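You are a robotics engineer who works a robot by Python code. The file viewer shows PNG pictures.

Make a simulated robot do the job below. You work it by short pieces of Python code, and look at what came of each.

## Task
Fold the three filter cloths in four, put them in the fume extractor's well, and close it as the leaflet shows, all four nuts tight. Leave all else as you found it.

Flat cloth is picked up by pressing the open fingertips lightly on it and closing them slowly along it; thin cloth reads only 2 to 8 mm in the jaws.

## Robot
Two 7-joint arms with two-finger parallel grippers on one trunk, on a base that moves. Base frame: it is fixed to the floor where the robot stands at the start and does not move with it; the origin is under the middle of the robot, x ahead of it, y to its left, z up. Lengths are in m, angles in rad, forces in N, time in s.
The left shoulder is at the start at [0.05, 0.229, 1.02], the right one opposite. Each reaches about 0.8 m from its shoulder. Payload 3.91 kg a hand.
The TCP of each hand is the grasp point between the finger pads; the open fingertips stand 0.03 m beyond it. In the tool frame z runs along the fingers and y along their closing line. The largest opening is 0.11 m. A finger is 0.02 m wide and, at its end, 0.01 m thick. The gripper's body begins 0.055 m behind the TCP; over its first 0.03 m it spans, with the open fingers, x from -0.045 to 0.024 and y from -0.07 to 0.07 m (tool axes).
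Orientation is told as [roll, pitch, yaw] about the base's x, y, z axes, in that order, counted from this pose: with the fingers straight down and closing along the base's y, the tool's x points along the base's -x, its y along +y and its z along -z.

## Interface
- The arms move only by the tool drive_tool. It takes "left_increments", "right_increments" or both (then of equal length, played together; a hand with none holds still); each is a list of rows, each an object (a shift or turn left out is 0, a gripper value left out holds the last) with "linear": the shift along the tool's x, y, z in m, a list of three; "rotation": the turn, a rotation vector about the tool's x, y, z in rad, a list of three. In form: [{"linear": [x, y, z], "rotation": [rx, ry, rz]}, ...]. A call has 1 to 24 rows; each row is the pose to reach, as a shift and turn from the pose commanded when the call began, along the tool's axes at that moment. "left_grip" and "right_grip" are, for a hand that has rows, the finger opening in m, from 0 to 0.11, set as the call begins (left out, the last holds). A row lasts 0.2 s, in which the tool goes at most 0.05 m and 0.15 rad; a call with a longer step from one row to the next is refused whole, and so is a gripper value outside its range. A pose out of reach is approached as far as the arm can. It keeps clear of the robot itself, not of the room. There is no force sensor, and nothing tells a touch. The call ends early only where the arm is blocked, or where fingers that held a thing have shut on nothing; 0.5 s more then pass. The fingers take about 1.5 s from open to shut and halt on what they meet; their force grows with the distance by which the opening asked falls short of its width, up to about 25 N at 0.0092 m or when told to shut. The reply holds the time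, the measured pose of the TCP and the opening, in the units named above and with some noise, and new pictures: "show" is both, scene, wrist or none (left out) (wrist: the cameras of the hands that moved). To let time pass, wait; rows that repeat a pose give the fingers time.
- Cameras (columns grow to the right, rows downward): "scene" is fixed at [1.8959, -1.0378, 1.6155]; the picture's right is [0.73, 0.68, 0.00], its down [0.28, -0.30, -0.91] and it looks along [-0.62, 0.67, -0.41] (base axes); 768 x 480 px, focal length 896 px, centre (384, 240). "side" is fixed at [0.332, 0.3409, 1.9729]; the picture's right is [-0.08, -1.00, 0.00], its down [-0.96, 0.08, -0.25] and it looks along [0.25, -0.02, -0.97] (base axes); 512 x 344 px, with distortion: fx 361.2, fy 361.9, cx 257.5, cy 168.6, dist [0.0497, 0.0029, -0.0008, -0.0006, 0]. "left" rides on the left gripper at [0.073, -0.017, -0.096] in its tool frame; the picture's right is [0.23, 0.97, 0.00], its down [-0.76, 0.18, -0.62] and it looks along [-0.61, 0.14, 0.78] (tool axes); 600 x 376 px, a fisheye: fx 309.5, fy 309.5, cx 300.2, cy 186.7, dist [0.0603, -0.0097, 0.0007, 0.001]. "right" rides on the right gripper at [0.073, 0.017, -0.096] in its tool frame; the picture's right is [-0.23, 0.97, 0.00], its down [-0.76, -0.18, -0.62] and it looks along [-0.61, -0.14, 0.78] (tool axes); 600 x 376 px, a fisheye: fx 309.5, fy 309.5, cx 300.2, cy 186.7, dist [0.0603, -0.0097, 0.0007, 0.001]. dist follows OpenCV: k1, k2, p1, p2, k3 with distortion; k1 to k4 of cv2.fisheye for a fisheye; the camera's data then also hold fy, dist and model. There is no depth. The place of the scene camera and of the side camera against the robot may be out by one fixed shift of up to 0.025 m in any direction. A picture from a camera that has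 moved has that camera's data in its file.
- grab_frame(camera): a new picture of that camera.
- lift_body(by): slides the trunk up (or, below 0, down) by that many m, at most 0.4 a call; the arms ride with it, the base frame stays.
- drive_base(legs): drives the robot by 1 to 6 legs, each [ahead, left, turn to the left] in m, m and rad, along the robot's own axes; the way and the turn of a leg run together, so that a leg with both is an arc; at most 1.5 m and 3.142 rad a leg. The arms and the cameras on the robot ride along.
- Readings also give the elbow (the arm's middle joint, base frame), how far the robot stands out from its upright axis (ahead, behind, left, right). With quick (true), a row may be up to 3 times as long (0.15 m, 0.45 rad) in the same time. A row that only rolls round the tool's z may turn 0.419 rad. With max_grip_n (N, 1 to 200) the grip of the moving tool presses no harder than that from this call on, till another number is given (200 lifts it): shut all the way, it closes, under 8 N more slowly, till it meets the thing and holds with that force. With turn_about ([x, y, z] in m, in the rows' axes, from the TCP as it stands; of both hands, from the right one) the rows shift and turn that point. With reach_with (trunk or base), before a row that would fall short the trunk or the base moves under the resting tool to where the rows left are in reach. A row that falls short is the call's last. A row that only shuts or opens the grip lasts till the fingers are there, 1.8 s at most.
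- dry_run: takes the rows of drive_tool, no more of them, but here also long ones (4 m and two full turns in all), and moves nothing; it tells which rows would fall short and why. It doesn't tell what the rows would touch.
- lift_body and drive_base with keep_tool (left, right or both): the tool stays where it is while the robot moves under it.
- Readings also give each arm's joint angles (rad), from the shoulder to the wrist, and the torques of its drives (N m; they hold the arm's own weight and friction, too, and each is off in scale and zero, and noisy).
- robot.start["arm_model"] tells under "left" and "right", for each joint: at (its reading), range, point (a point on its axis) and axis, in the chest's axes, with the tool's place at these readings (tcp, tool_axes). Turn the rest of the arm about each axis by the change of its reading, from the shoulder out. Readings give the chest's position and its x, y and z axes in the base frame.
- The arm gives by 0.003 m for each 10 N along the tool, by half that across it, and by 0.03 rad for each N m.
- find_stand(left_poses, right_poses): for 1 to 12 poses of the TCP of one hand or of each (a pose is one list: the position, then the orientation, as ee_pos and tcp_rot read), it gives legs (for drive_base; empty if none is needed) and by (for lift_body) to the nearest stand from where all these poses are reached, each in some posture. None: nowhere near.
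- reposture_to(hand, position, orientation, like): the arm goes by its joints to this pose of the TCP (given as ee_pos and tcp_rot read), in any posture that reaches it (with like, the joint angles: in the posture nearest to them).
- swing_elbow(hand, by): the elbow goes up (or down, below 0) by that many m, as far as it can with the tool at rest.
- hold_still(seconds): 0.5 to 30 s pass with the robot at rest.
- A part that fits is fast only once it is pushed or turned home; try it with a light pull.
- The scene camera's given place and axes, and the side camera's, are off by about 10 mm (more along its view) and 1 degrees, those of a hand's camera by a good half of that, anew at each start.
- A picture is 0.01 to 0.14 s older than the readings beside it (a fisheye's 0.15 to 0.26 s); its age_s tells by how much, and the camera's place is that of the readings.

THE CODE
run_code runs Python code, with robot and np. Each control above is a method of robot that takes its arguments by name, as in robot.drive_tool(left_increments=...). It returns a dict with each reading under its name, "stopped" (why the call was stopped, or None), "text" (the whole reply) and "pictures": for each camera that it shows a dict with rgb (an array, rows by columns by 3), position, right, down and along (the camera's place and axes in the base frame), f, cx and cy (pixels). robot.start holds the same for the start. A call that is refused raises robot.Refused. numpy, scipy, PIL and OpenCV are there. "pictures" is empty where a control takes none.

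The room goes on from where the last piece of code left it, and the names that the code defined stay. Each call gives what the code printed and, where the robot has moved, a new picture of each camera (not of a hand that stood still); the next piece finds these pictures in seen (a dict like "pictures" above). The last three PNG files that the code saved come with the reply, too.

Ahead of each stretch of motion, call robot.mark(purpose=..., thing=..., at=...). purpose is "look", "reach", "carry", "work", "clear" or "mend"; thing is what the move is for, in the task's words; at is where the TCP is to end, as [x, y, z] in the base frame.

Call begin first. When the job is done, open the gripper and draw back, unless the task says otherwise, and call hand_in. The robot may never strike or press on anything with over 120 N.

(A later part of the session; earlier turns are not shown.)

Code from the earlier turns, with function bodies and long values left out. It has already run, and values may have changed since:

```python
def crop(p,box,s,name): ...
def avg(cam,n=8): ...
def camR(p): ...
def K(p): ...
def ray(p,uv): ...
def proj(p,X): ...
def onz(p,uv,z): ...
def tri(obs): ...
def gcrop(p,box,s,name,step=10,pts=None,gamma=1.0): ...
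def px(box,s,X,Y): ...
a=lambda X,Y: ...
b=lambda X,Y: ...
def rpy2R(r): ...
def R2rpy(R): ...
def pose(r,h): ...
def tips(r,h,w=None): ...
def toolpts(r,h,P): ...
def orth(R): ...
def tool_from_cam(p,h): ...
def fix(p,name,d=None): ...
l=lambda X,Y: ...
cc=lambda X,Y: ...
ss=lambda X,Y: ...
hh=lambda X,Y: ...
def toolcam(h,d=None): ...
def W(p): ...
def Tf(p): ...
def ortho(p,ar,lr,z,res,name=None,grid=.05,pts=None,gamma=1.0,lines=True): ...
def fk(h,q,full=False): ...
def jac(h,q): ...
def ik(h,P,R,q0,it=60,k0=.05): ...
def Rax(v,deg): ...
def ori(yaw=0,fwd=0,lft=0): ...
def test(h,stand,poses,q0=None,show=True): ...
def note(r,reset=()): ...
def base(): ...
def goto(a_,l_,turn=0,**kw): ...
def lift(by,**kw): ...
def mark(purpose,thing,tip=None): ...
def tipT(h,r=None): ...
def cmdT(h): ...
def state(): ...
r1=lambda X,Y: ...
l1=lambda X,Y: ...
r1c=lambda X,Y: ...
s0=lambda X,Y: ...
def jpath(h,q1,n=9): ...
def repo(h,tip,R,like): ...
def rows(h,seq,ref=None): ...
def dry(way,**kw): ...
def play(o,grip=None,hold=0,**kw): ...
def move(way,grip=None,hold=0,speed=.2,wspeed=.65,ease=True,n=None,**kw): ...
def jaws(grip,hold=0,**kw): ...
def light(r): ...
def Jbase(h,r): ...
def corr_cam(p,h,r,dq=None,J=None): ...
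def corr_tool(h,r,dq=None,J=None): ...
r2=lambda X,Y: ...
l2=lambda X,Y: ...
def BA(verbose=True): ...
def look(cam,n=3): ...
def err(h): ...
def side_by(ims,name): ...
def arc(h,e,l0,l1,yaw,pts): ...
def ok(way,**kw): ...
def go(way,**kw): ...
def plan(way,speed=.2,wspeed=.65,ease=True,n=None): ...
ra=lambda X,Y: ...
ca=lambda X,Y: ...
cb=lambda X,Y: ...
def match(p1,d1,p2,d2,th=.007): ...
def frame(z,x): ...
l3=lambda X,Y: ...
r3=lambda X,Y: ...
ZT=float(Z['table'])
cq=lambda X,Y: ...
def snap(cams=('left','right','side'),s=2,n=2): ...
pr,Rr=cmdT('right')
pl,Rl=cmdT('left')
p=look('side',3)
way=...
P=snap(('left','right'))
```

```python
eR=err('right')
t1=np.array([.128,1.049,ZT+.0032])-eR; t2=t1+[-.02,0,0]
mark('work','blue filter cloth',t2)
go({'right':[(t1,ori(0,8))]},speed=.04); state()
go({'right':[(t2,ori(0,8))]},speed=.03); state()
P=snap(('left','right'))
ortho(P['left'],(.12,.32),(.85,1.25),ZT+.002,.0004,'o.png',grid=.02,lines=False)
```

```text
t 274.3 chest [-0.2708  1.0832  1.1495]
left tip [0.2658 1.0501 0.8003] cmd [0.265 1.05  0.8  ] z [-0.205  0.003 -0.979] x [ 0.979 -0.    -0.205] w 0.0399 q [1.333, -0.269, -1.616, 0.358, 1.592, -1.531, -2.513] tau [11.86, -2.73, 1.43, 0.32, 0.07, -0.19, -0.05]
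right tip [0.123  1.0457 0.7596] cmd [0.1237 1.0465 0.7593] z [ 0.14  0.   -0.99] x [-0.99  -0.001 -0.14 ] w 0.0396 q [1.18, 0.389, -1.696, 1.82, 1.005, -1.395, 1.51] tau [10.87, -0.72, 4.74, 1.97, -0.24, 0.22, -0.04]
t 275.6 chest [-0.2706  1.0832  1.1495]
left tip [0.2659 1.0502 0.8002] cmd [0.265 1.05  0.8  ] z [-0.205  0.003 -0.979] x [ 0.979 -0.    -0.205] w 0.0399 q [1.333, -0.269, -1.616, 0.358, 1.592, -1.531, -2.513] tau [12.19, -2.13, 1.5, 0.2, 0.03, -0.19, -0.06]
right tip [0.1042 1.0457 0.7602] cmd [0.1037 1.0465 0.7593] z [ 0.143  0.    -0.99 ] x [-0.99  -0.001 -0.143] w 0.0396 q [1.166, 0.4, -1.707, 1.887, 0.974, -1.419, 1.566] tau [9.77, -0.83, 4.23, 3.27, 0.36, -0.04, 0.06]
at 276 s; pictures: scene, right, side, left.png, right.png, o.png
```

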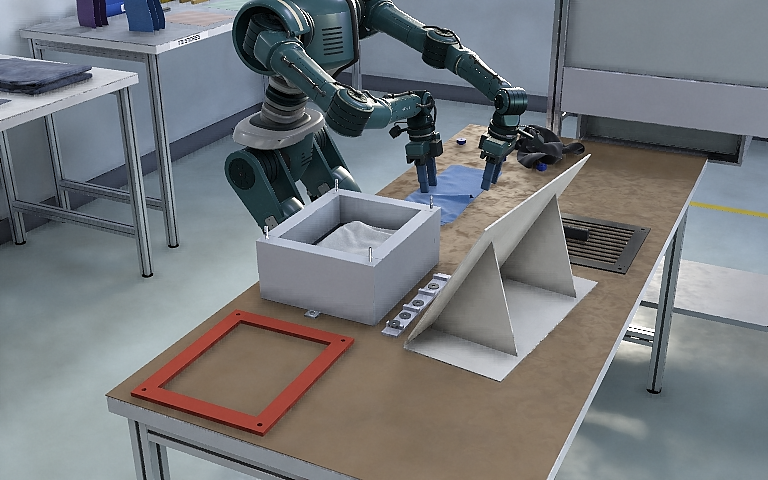

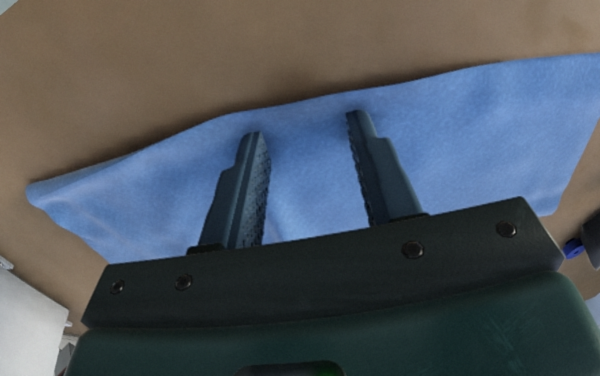

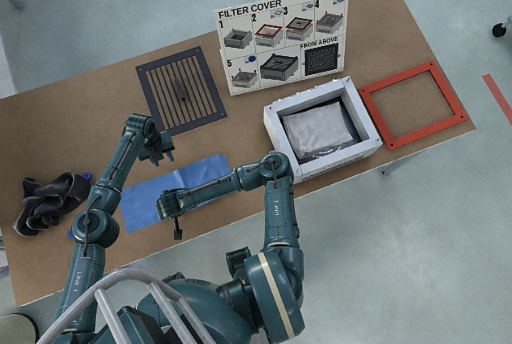

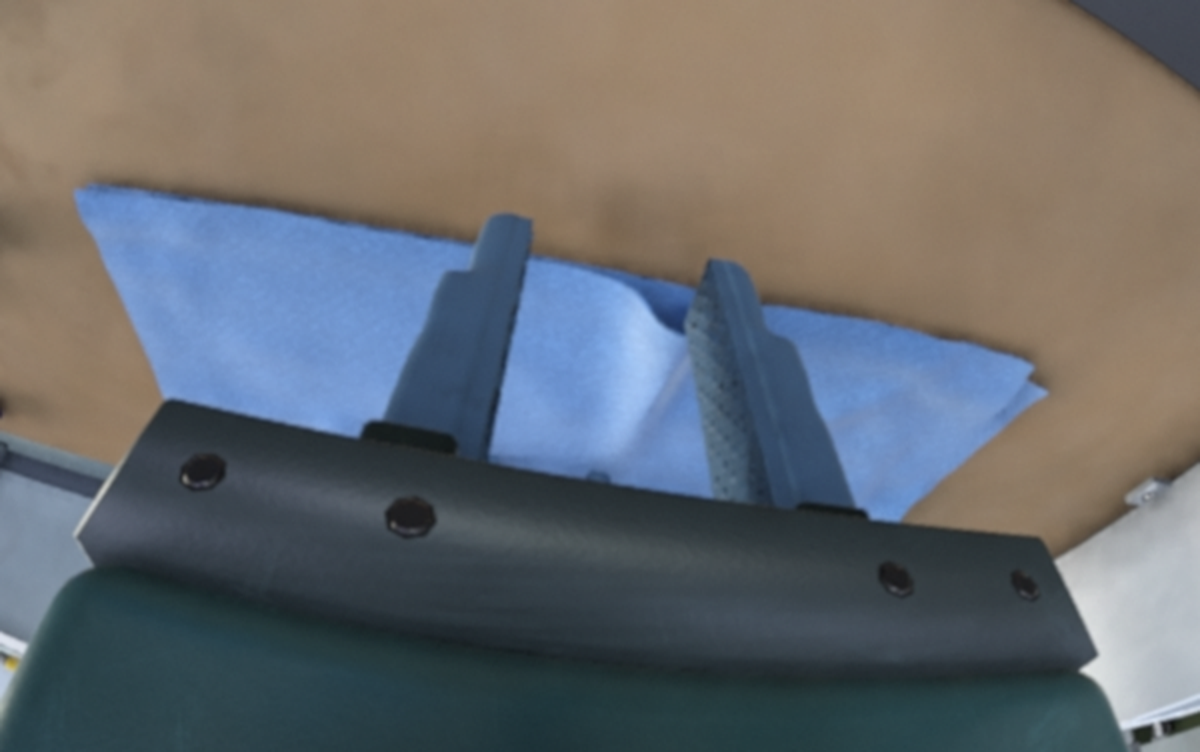

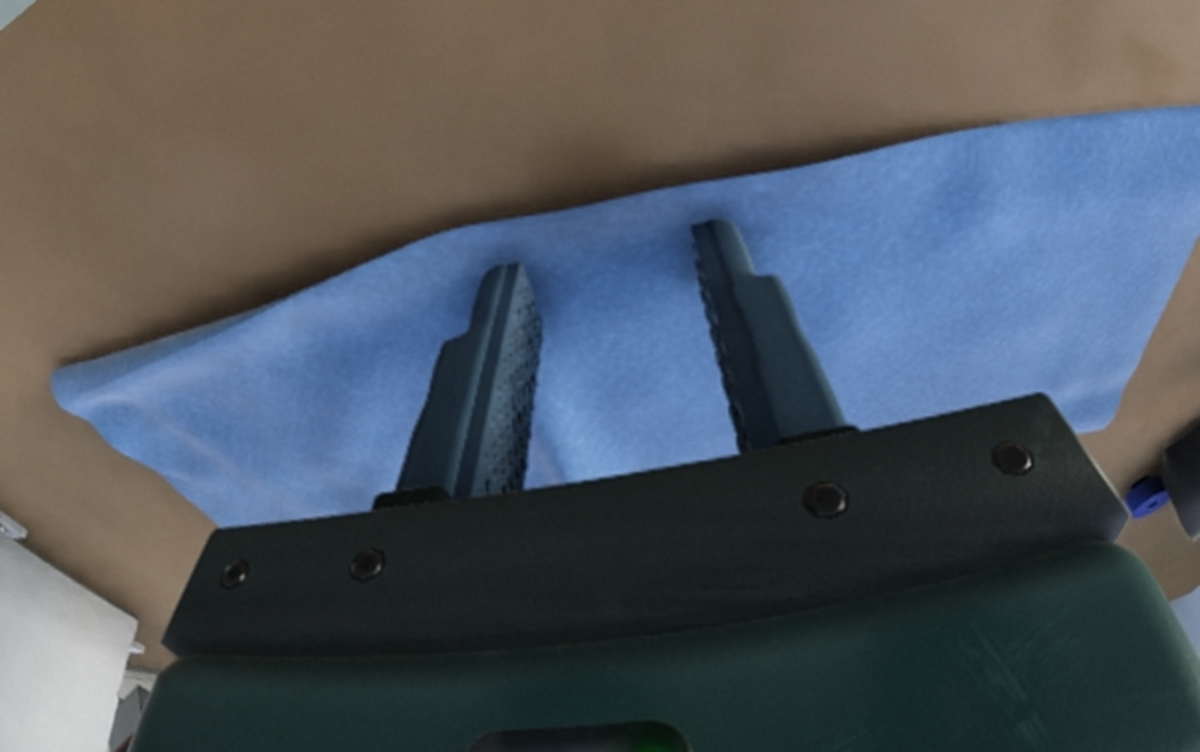

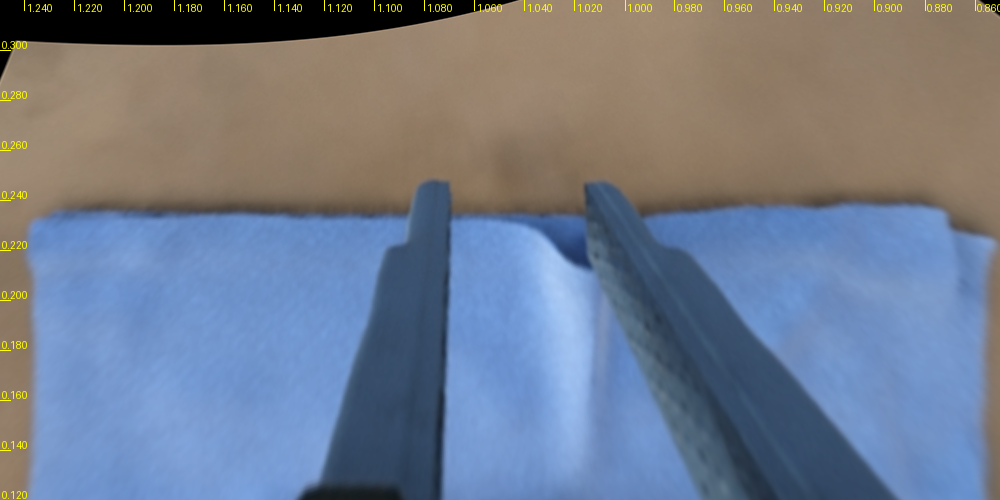

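```python
t3=t2+[-.014,0,-.0005]
mark('work','blue filter cloth',t3)
go({'right':[(t3,ori(0,8))]},speed=.03); state()
P=snap(('left','right'))
ortho(P['left'],(.12,.32),(.85,1.25),ZT+.002,.0004,'o.png',grid=.02,lines=False)
```

```text
t 276.7 chest [-0.2708  1.0832  1.1494]
left tip [0.2659 1.0502 0.8001] cmd [0.265 1.05  0.8  ] z [-0.205  0.003 -0.979] x [ 0.979 -0.    -0.205] w 0.0399 q [1.333, -0.269, -1.616, 0.358, 1.592, -1.531, -2.513] tau [12.07, -2.44, 1.52, 0.24, 0.06, -0.22, -0.03]
right tip [0.09   1.046  0.7599] cmd [0.0897 1.0465 0.7588] z [ 0.143 -0.002 -0.99 ] x [-0.99  -0.003 -0.143] w 0.0396 q [1.154, 0.403, -1.714, 1.929, 0.955, -1.436, 1.604] tau [9.32, -0.84, 4.24, 3.24, 0.41, 0.04, 0.07]
at 277 s; pictures: scene, right, side, left.png, right.png, o.png
```

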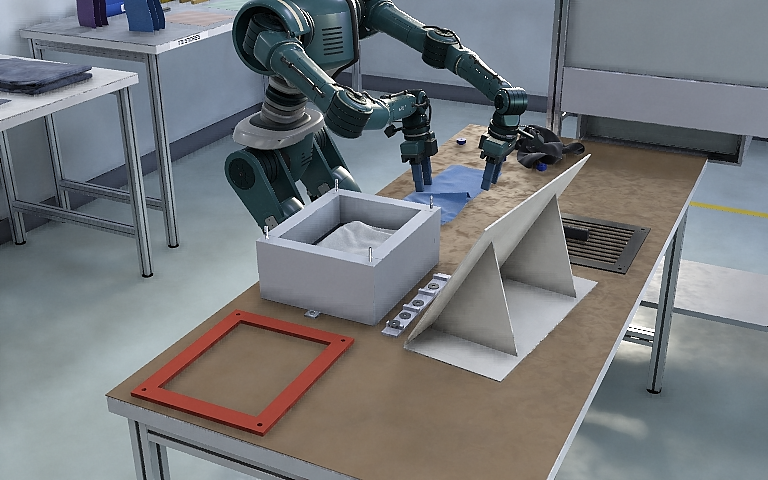

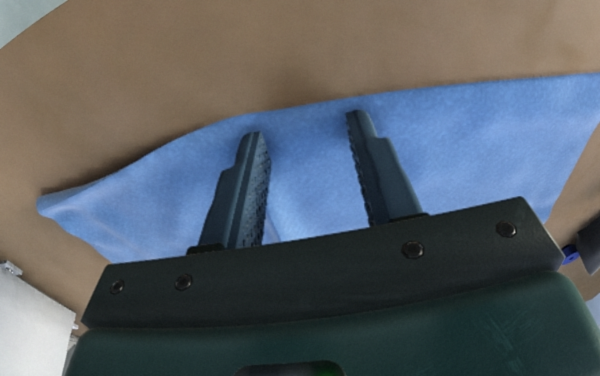

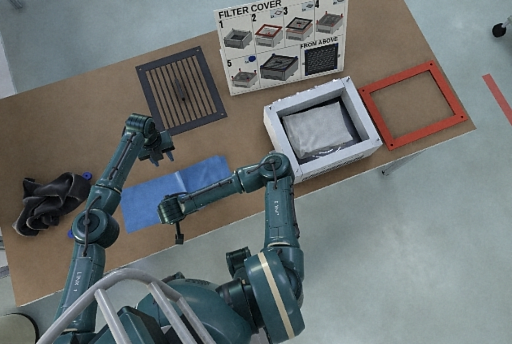

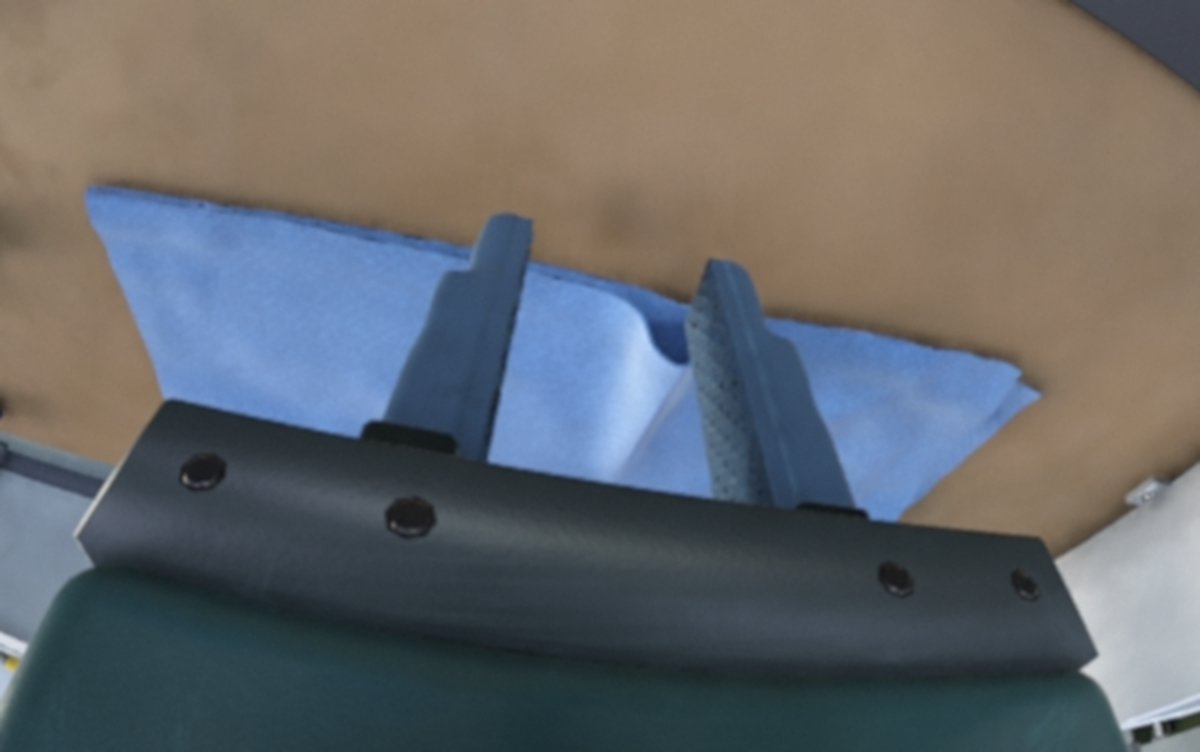

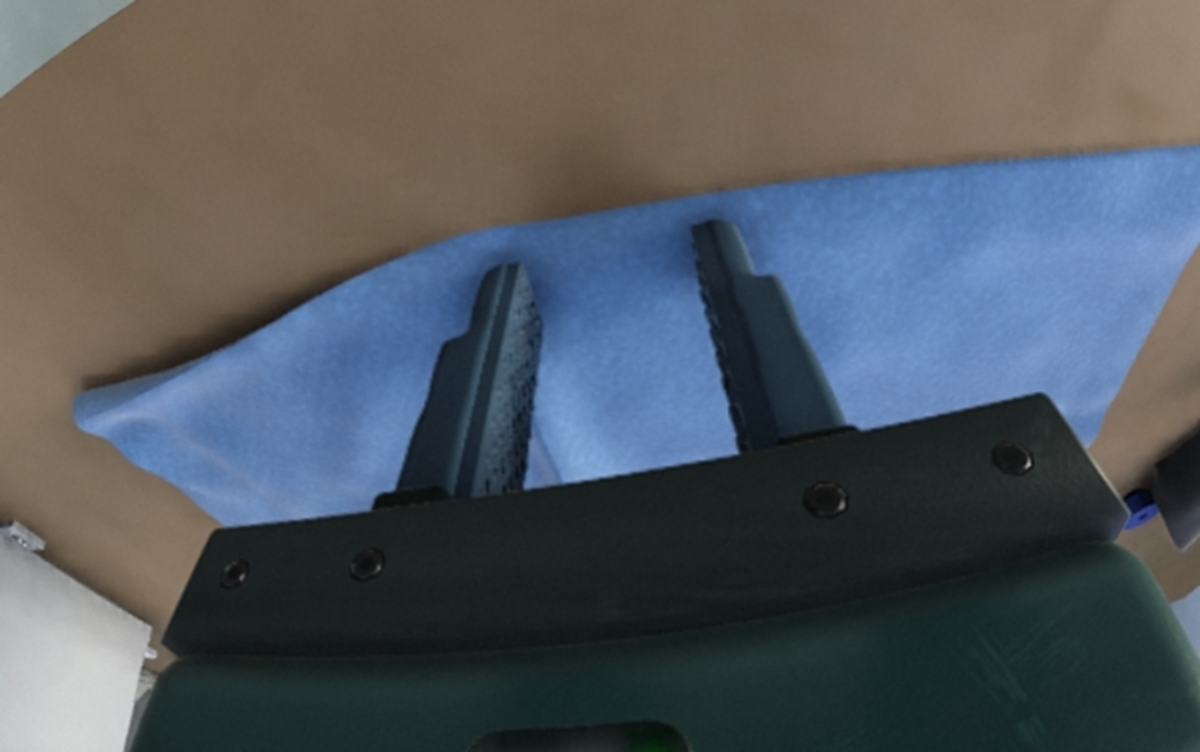

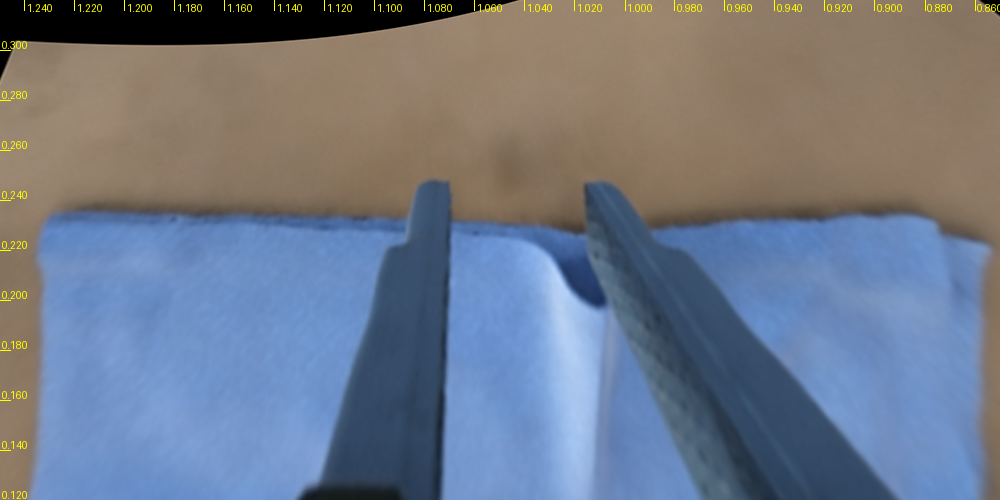

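```python
jaws({'right':.02}); jaws({'right':0})
state()
P=snap(('left','right'))
ortho(P['left'],(.12,.32),(.85,1.25),ZT+.002,.0004,'o.png',grid=.02,lines=False)
```

```text
t 282.9 chest [-0.271   1.0831  1.1494]
left tip [0.2657 1.0501 0.8004] cmd [0.265 1.05  0.8  ] z [-0.205  0.003 -0.979] x [ 0.979 -0.    -0.205] w 0.0399 q [1.333, -0.269, -1.616, 0.358, 1.592, -1.531, -2.513] tau [12.15, -2.57, 1.52, 0.28, 0.07, -0.2, -0.08]
right tip [0.088  1.0452 0.7595] cmd [0.0897 1.0465 0.7588] z [ 0.136 -0.004 -0.991] x [-0.991 -0.001 -0.136] w 0.0 q [1.152, 0.403, -1.712, 1.929, 0.962, -1.44, 1.602] tau [10.74, -0.44, 5.04, 2.27, -0.37, 0.37, -0.01]
at 283 s; pictures: scene, right, side, left.png, right.png, o.png
```

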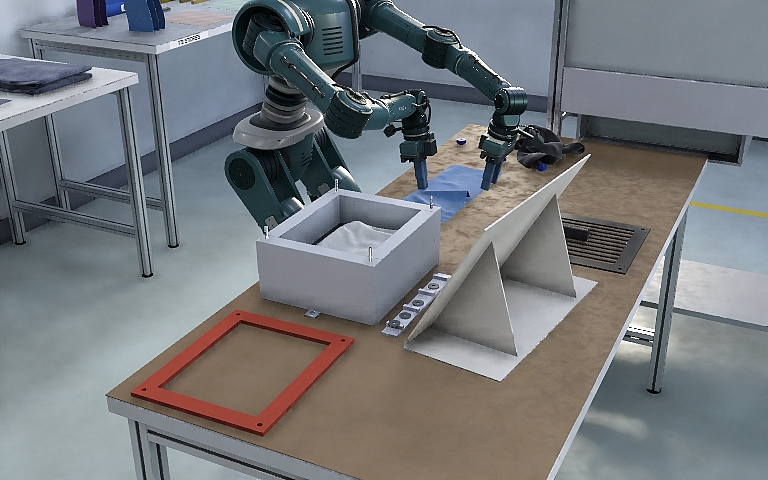

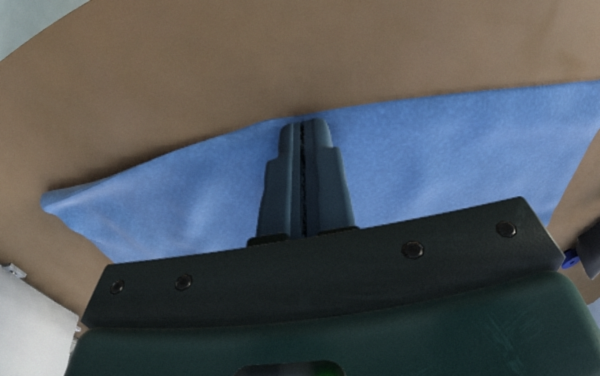

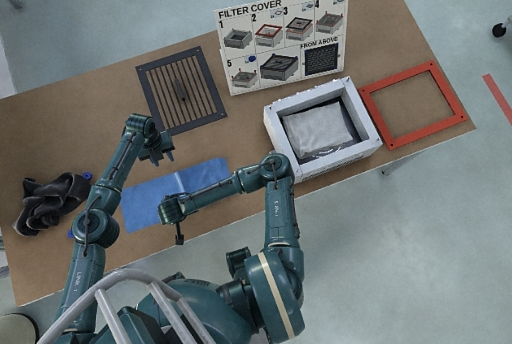

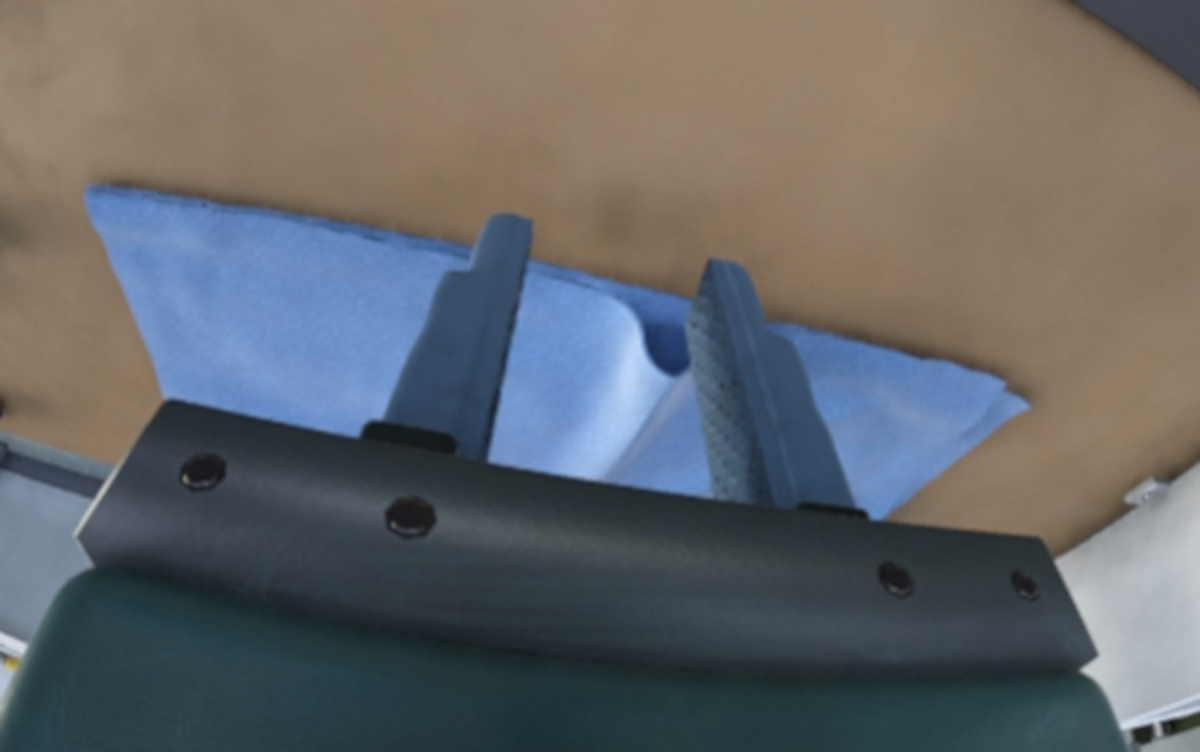

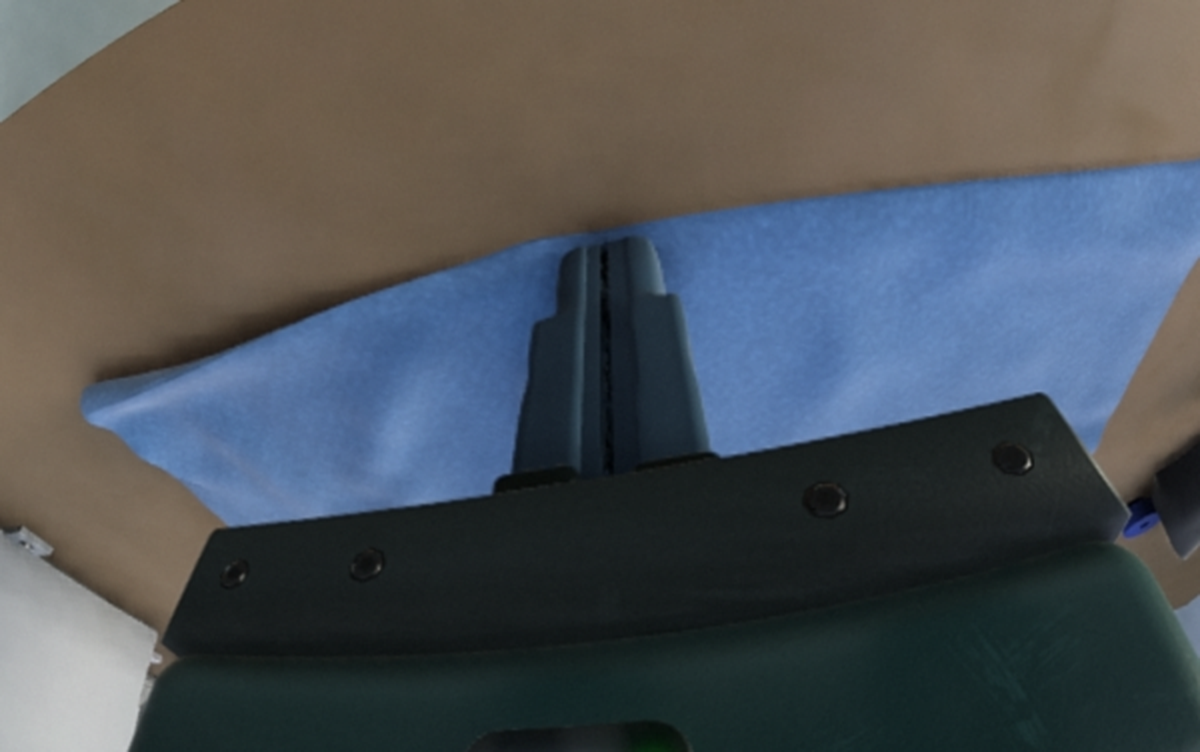

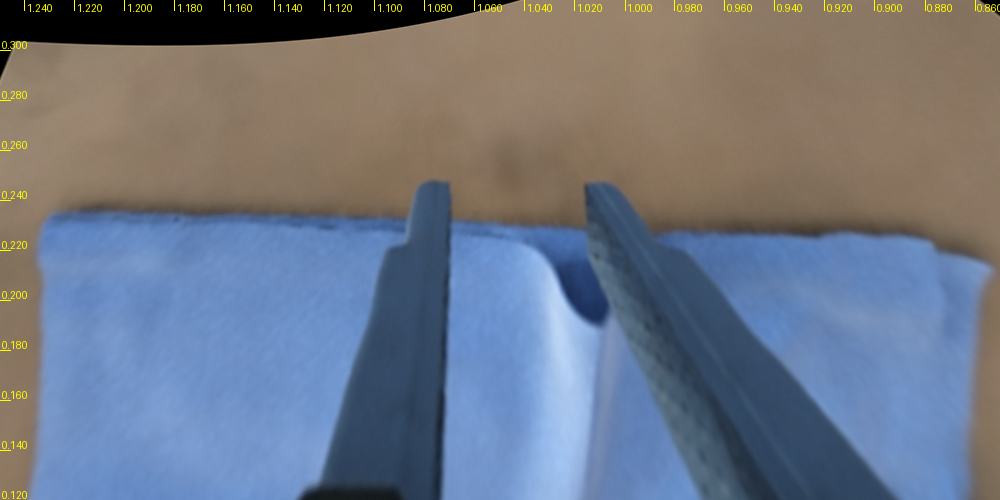

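```python
eR=err('right'); eL=err('left'); pr,Rr=cmdT('right')
tR=np.array([.097,1.049,ZT-.0003])-eR
tL=np.array([.2207,1.049,ZT+.009])-eL
mark('mend','blue filter cloth',tR)
go({'right':[(pr+[0,0,.016],Rr)],'left':[(np.array([.235,1.060,.785])-eL,ori(-180,-12))]},grip={'left':.026},speed=.08)
go({'right':[(tR+[0,0,.016],Rr),(tR+[0,0,.012],Rr)],'left':[(tL+[0,.011,.004],ori(-180,-12)),(tL+[0,.011,0],ori(-180,-12))]},grip={'right':.05},speed=.03)
go({'right':[(tR,Rr)],'left':[(tL,ori(-180,-12))]},grip={'left':.04},speed=.02)
state()
P=snap(('left','right'))
ortho(P['left'],(.15,.27),(.95,1.15),ZT+.002,.0002,'o.png',grid=.01,lines=False)
```

```text
t 286.9 chest [-0.2711  1.083   1.1503]
left tip [0.2221 1.051  0.7712] cmd [0.2222 1.0507 0.7707] z [-0.211  0.    -0.977] x [ 0.977 -0.    -0.211] w 0.0399 q [1.293, -0.079, -1.679, 0.792, 1.599, -1.452, -2.267] tau [11.37, -2.43, 3.11, 0.19, 0.09, -0.19, -0.05]
right tip [0.0925 1.0458 0.7597] cmd [0.0925 1.0464 0.7561] z [ 0.141 -0.007 -0.99 ] x [-0.99  -0.001 -0.141] w 0.0504 q [1.159, 0.396, -1.716, 1.915, 0.963, -1.435, 1.597] tau [9.09, -0.57, 3.17, 1.57, 0.14, 0.32, -0.01]
at 287 s; pictures: scene, right, left, side, left.png, right.png, o.png
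```

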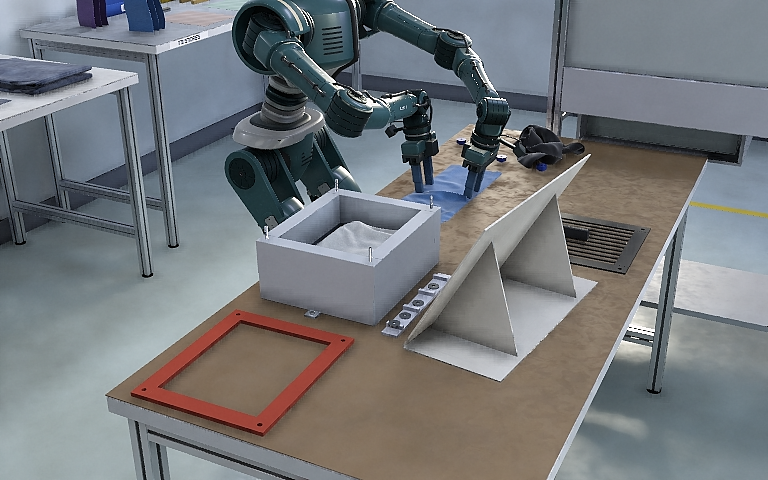

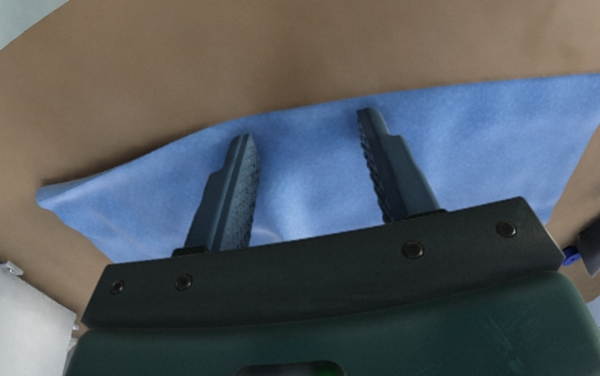

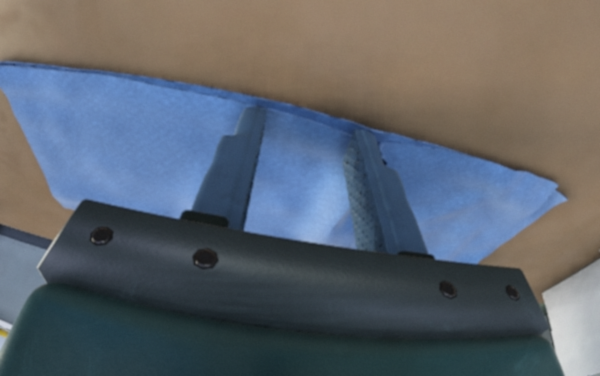

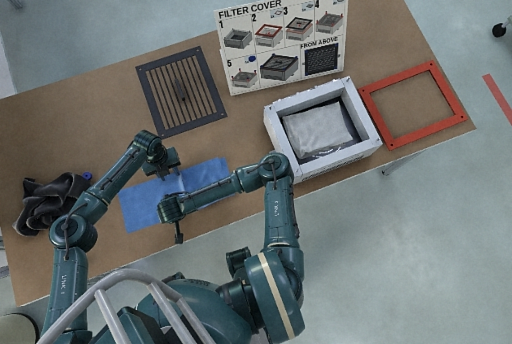

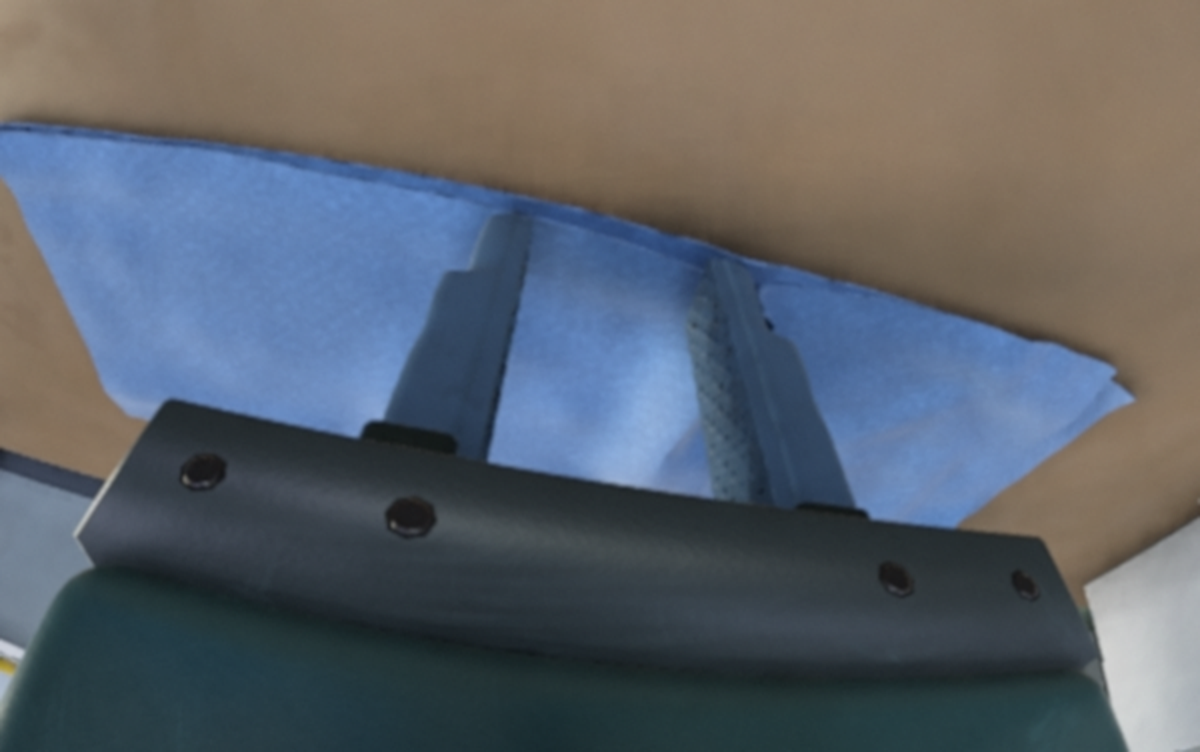

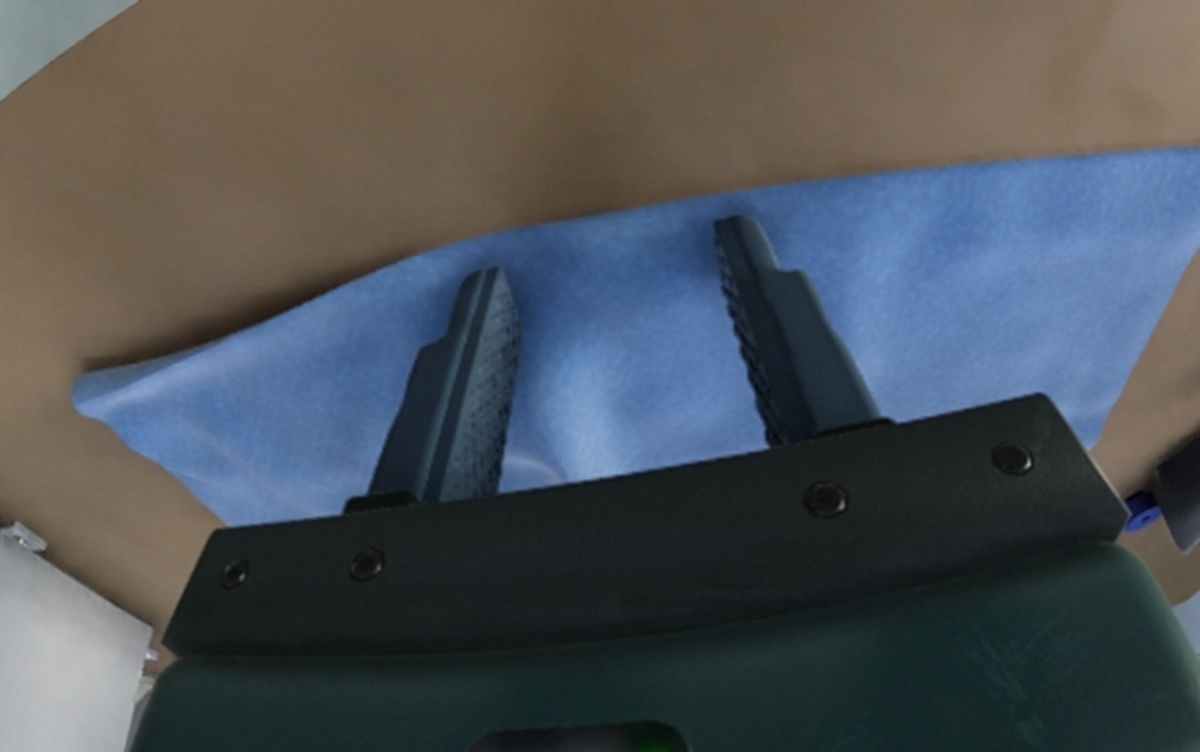

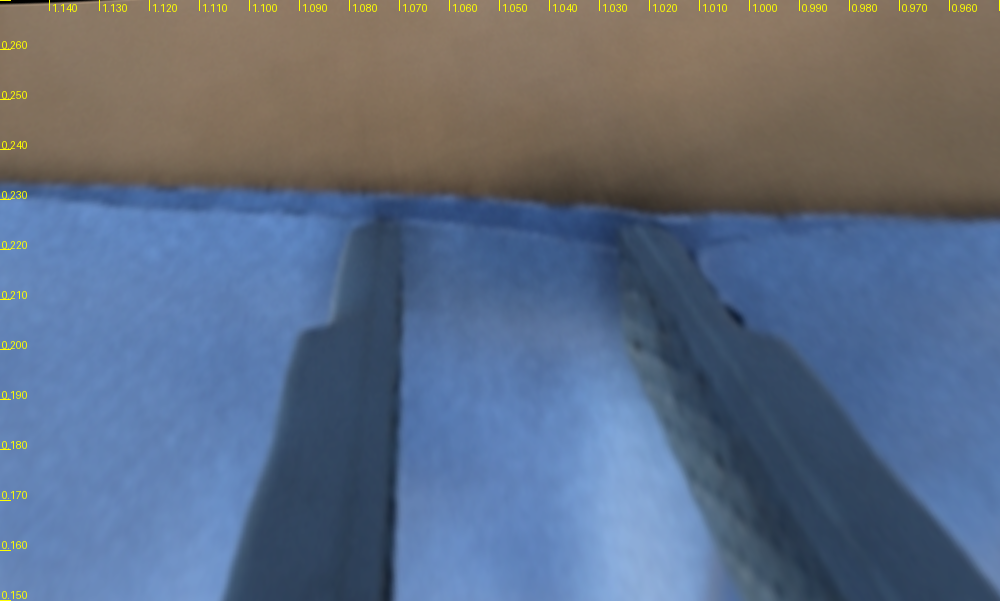

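```python
tL2=np.array([.2207,1.049,ZT+.0005])-err('left')
mark('work','blue filter cloth',tL2)
go({'left':[(tL2,ori(-180,-12))]},speed=.03); state()
jaws({'left':.02,'right':.02}); state()
P=snap(('left','right'))
```

```text
t 287.7 chest [-0.2718  1.0831  1.1502]
left tip [0.2223 1.0509 0.7658] cmd [0.2226 1.0507 0.7621] z [-0.213  0.004 -0.977] x [ 0.977 -0.    -0.213] w 0.0399 q [1.283, -0.093, -1.681, 0.761, 1.593, -1.449, -2.283] tau [8.9, -1.0, 1.82, 0.16, -0.32, 0.85, -0.13]
right tip [0.0924 1.0459 0.7597] cmd [0.0925 1.0464 0.7561] z [ 0.141 -0.009 -0.99 ] x [-0.99  -0.003 -0.141] w 0.0504 q [1.159, 0.396, -1.717, 1.913, 0.963, -1.435, 1.595] tau [8.26, -0.2, 3.39, 1.99, 0.07, 0.51, -0.01]
t 288.9 chest [-0.2717  1.083   1.1501]
left tip [0.224 1.052 0.766] cmd [0.2226 1.0507 0.7621] z [-0.208  0.003 -0.978] x [ 0.978  0.007 -0.208] w 0.0192 q [1.283, -0.089, -1.679, 0.764, 1.59, -1.447, -2.276] tau [8.71, -2.98, 2.12, 0.61, 0.19, 0.82, -0.08]
right tip [0.0924 1.045  0.7597] cmd [0.0925 1.0464 0.7561] z [ 0.138 -0.005 -0.99 ] x [-0.99   0.002 -0.138] w 0.0207 q [1.157, 0.4, -1.714, 1.915, 0.965, -1.433, 1.595] tau [8.41, -0.69, 3.6, 2.16, 0.08, 0.68, 0.04]
at 289 s; pictures: scene, right, left, side, left.png, right.png
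```

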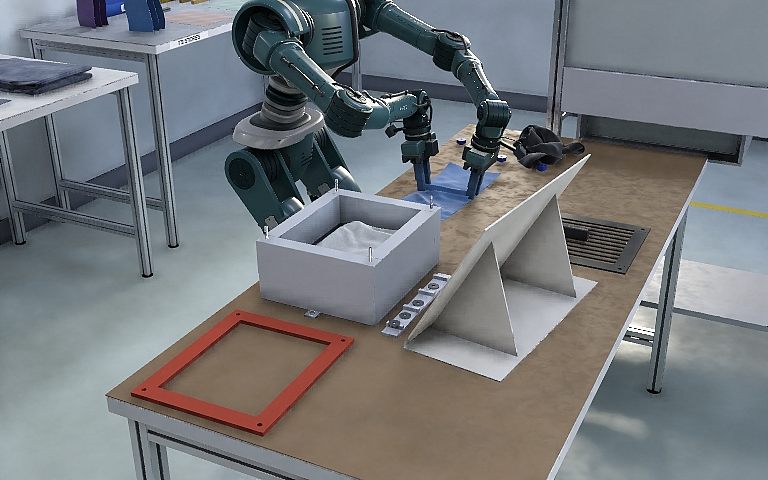

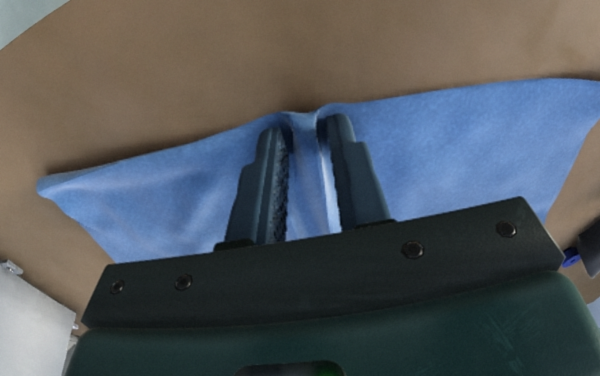

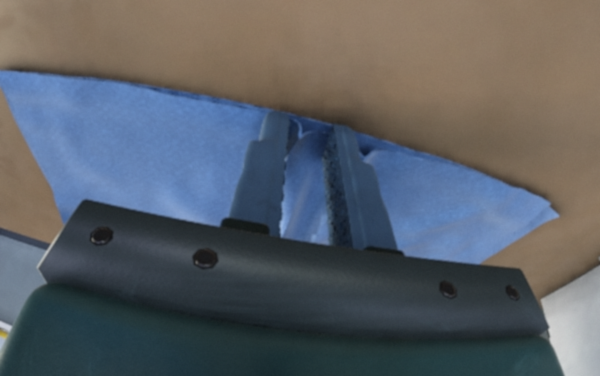

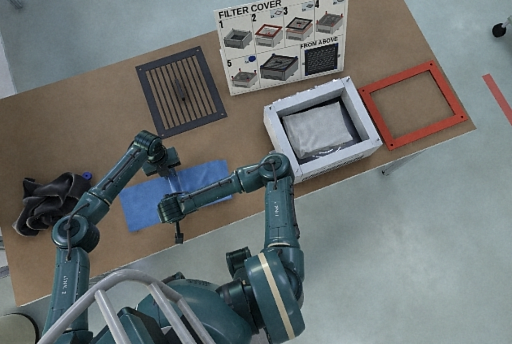

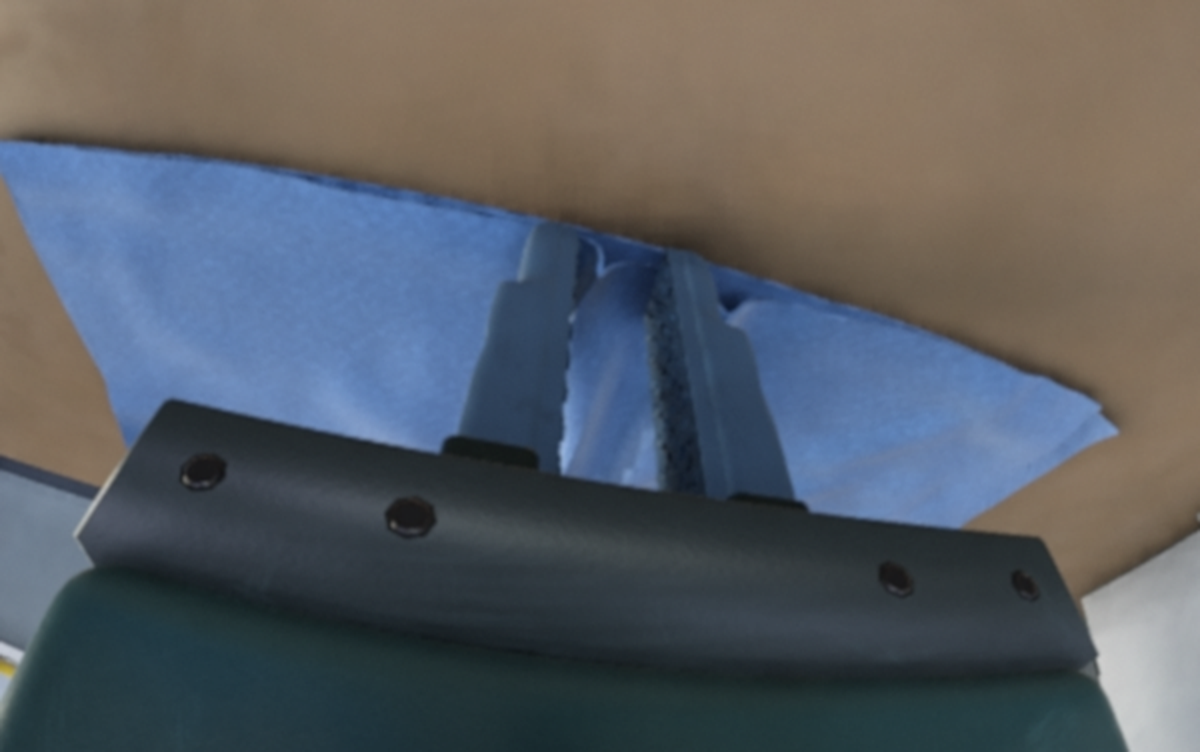

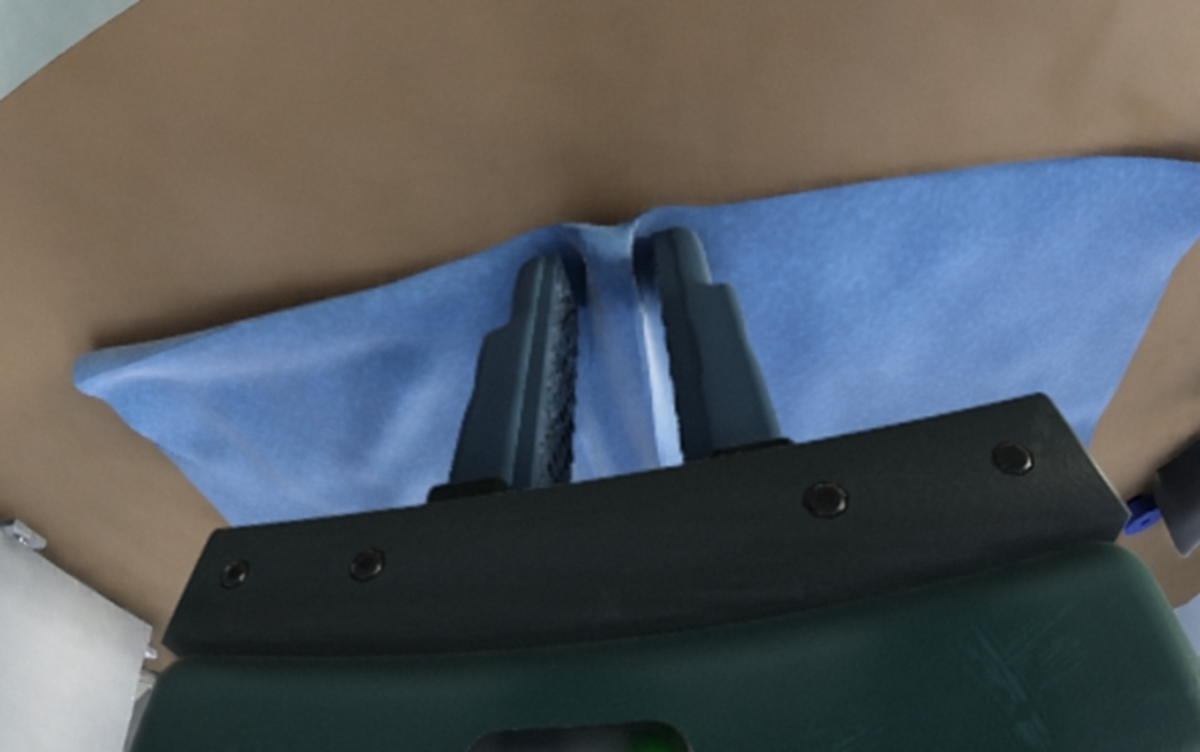

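```python
for t_ in (-18,-21,-24,-27):
    print(t_,ok({'left':[(np.array([.2215,1.051,.772]),ori(-180,t_)),(np.array([.2215,1.051,.764]),ori(-180,t_))]}))
gcrop(P['left'],(250,90,400,190),7,'c.png',10)
```

```text
-18 True
-21 True
DRY 3 left hand would fall short: row 3 (row 3: the arm is stretched; short by 0.008 m and 0.035 rad; the last pose is in reach with the trunk moved by -0.05 m; with reach_with the robot looks for a place from which the rows are in reach)
-24 False
DRY 4 left hand would fall short: row 3, 4 (row 3: the arm is stretched; short by 0.003 m and 0.07 rad; the last pose is in reach with the trunk moved by -0.1 m; with reach_with the robot looks for a place from which the rows are in reach)
-27 False
at 289 s; pictures: scene, side, c.png
```

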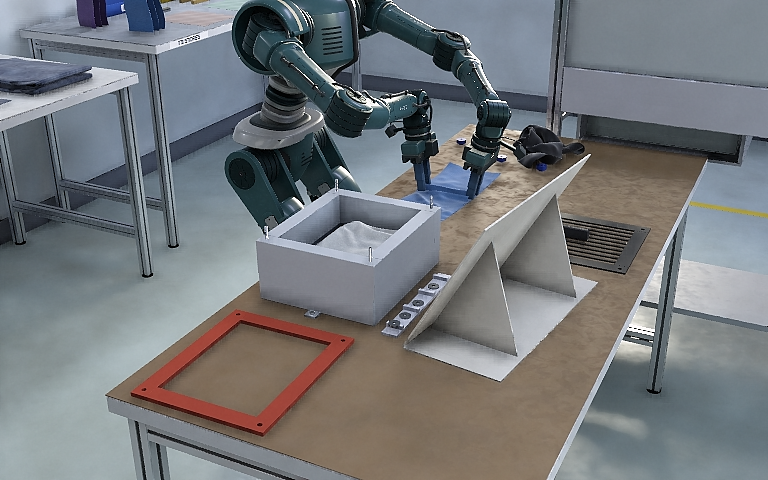

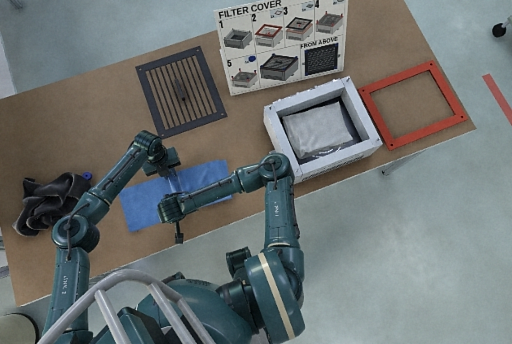

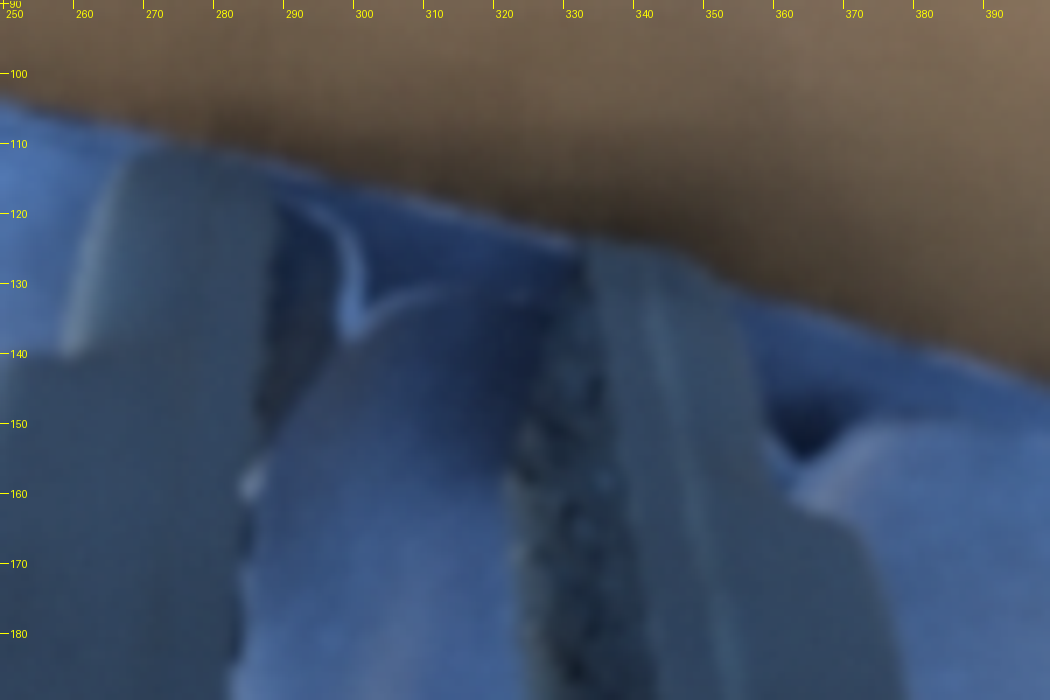

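```python
jaws({'right':0}); state()
pr,Rr=cmdT('right'); pl,Rl=cmdT('left')
mark('mend','blue filter cloth',pl+[.002,0,.014])
go({'right':[(pr+[0,0,.010],Rr),(pr+[.001,0,.02],Rr)],'left':[(pl+[0,0,.012],Rl),(pl+[.003,0,.02],Rl)]},speed=.06)
goto(-0.21,1.083,keep_tool='both')
state()
P=snap(('left','right'))
ortho(P['left'],(.15,.27),(.95,1.15),ZT+.002,.0002,'o.png',grid=.01,lines=False)
```

```text
t 294.1 chest [-0.2716  1.083   1.1501]
left tip [0.224 1.052 0.766] cmd [0.2226 1.0507 0.7621] z [-0.208  0.003 -0.978] x [ 0.978  0.007 -0.208] w 0.0189 q [1.283, -0.089, -1.679, 0.764, 1.59, -1.447, -2.276] tau [8.71, -3.3, 2.11, 0.59, 0.19, 0.8, -0.09]
right tip [0.0927 1.0458 0.7596] cmd [0.0925 1.0464 0.7561] z [ 0.141 -0.003 -0.99 ] x [-0.99   0.002 -0.141] w 0.0084 q [1.155, 0.4, -1.714, 1.915, 0.963, -1.433, 1.597] tau [8.54, -0.82, 3.34, 2.31, 0.21, 0.51, -0.02]
base [-0.2081  1.0829  1.1504] head -0.0001
t 297.1 chest [-0.2081  1.0829  1.1504]
left tip [0.228  1.0514 0.7816] cmd [0.228  1.0514 0.7816] z [-0.206 -0.002 -0.979] x [ 0.979 -0.    -0.206] w 0.0186 q [1.314, 0.065, -1.703, 1.196, 1.574, -1.424, -2.009] tau [10.62, -2.1, 4.12, 0.36, 0.21, -0.25, -0.11]
right tip [0.0946 1.0461 0.7761] cmd [0.0946 1.0461 0.7761] z [ 0.14 -0.   -0.99] x [-0.99   0.001 -0.14 ] w 0.0081 q [1.136, 0.405, -1.74, 2.122, 0.915, -1.532, 1.775] tau [9.96, -0.82, 4.9, 3.01, 0.0, -0.02, -0.06]
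at 297 s; pictures: scene, right, left, side, left.png, right.png, o.png
```

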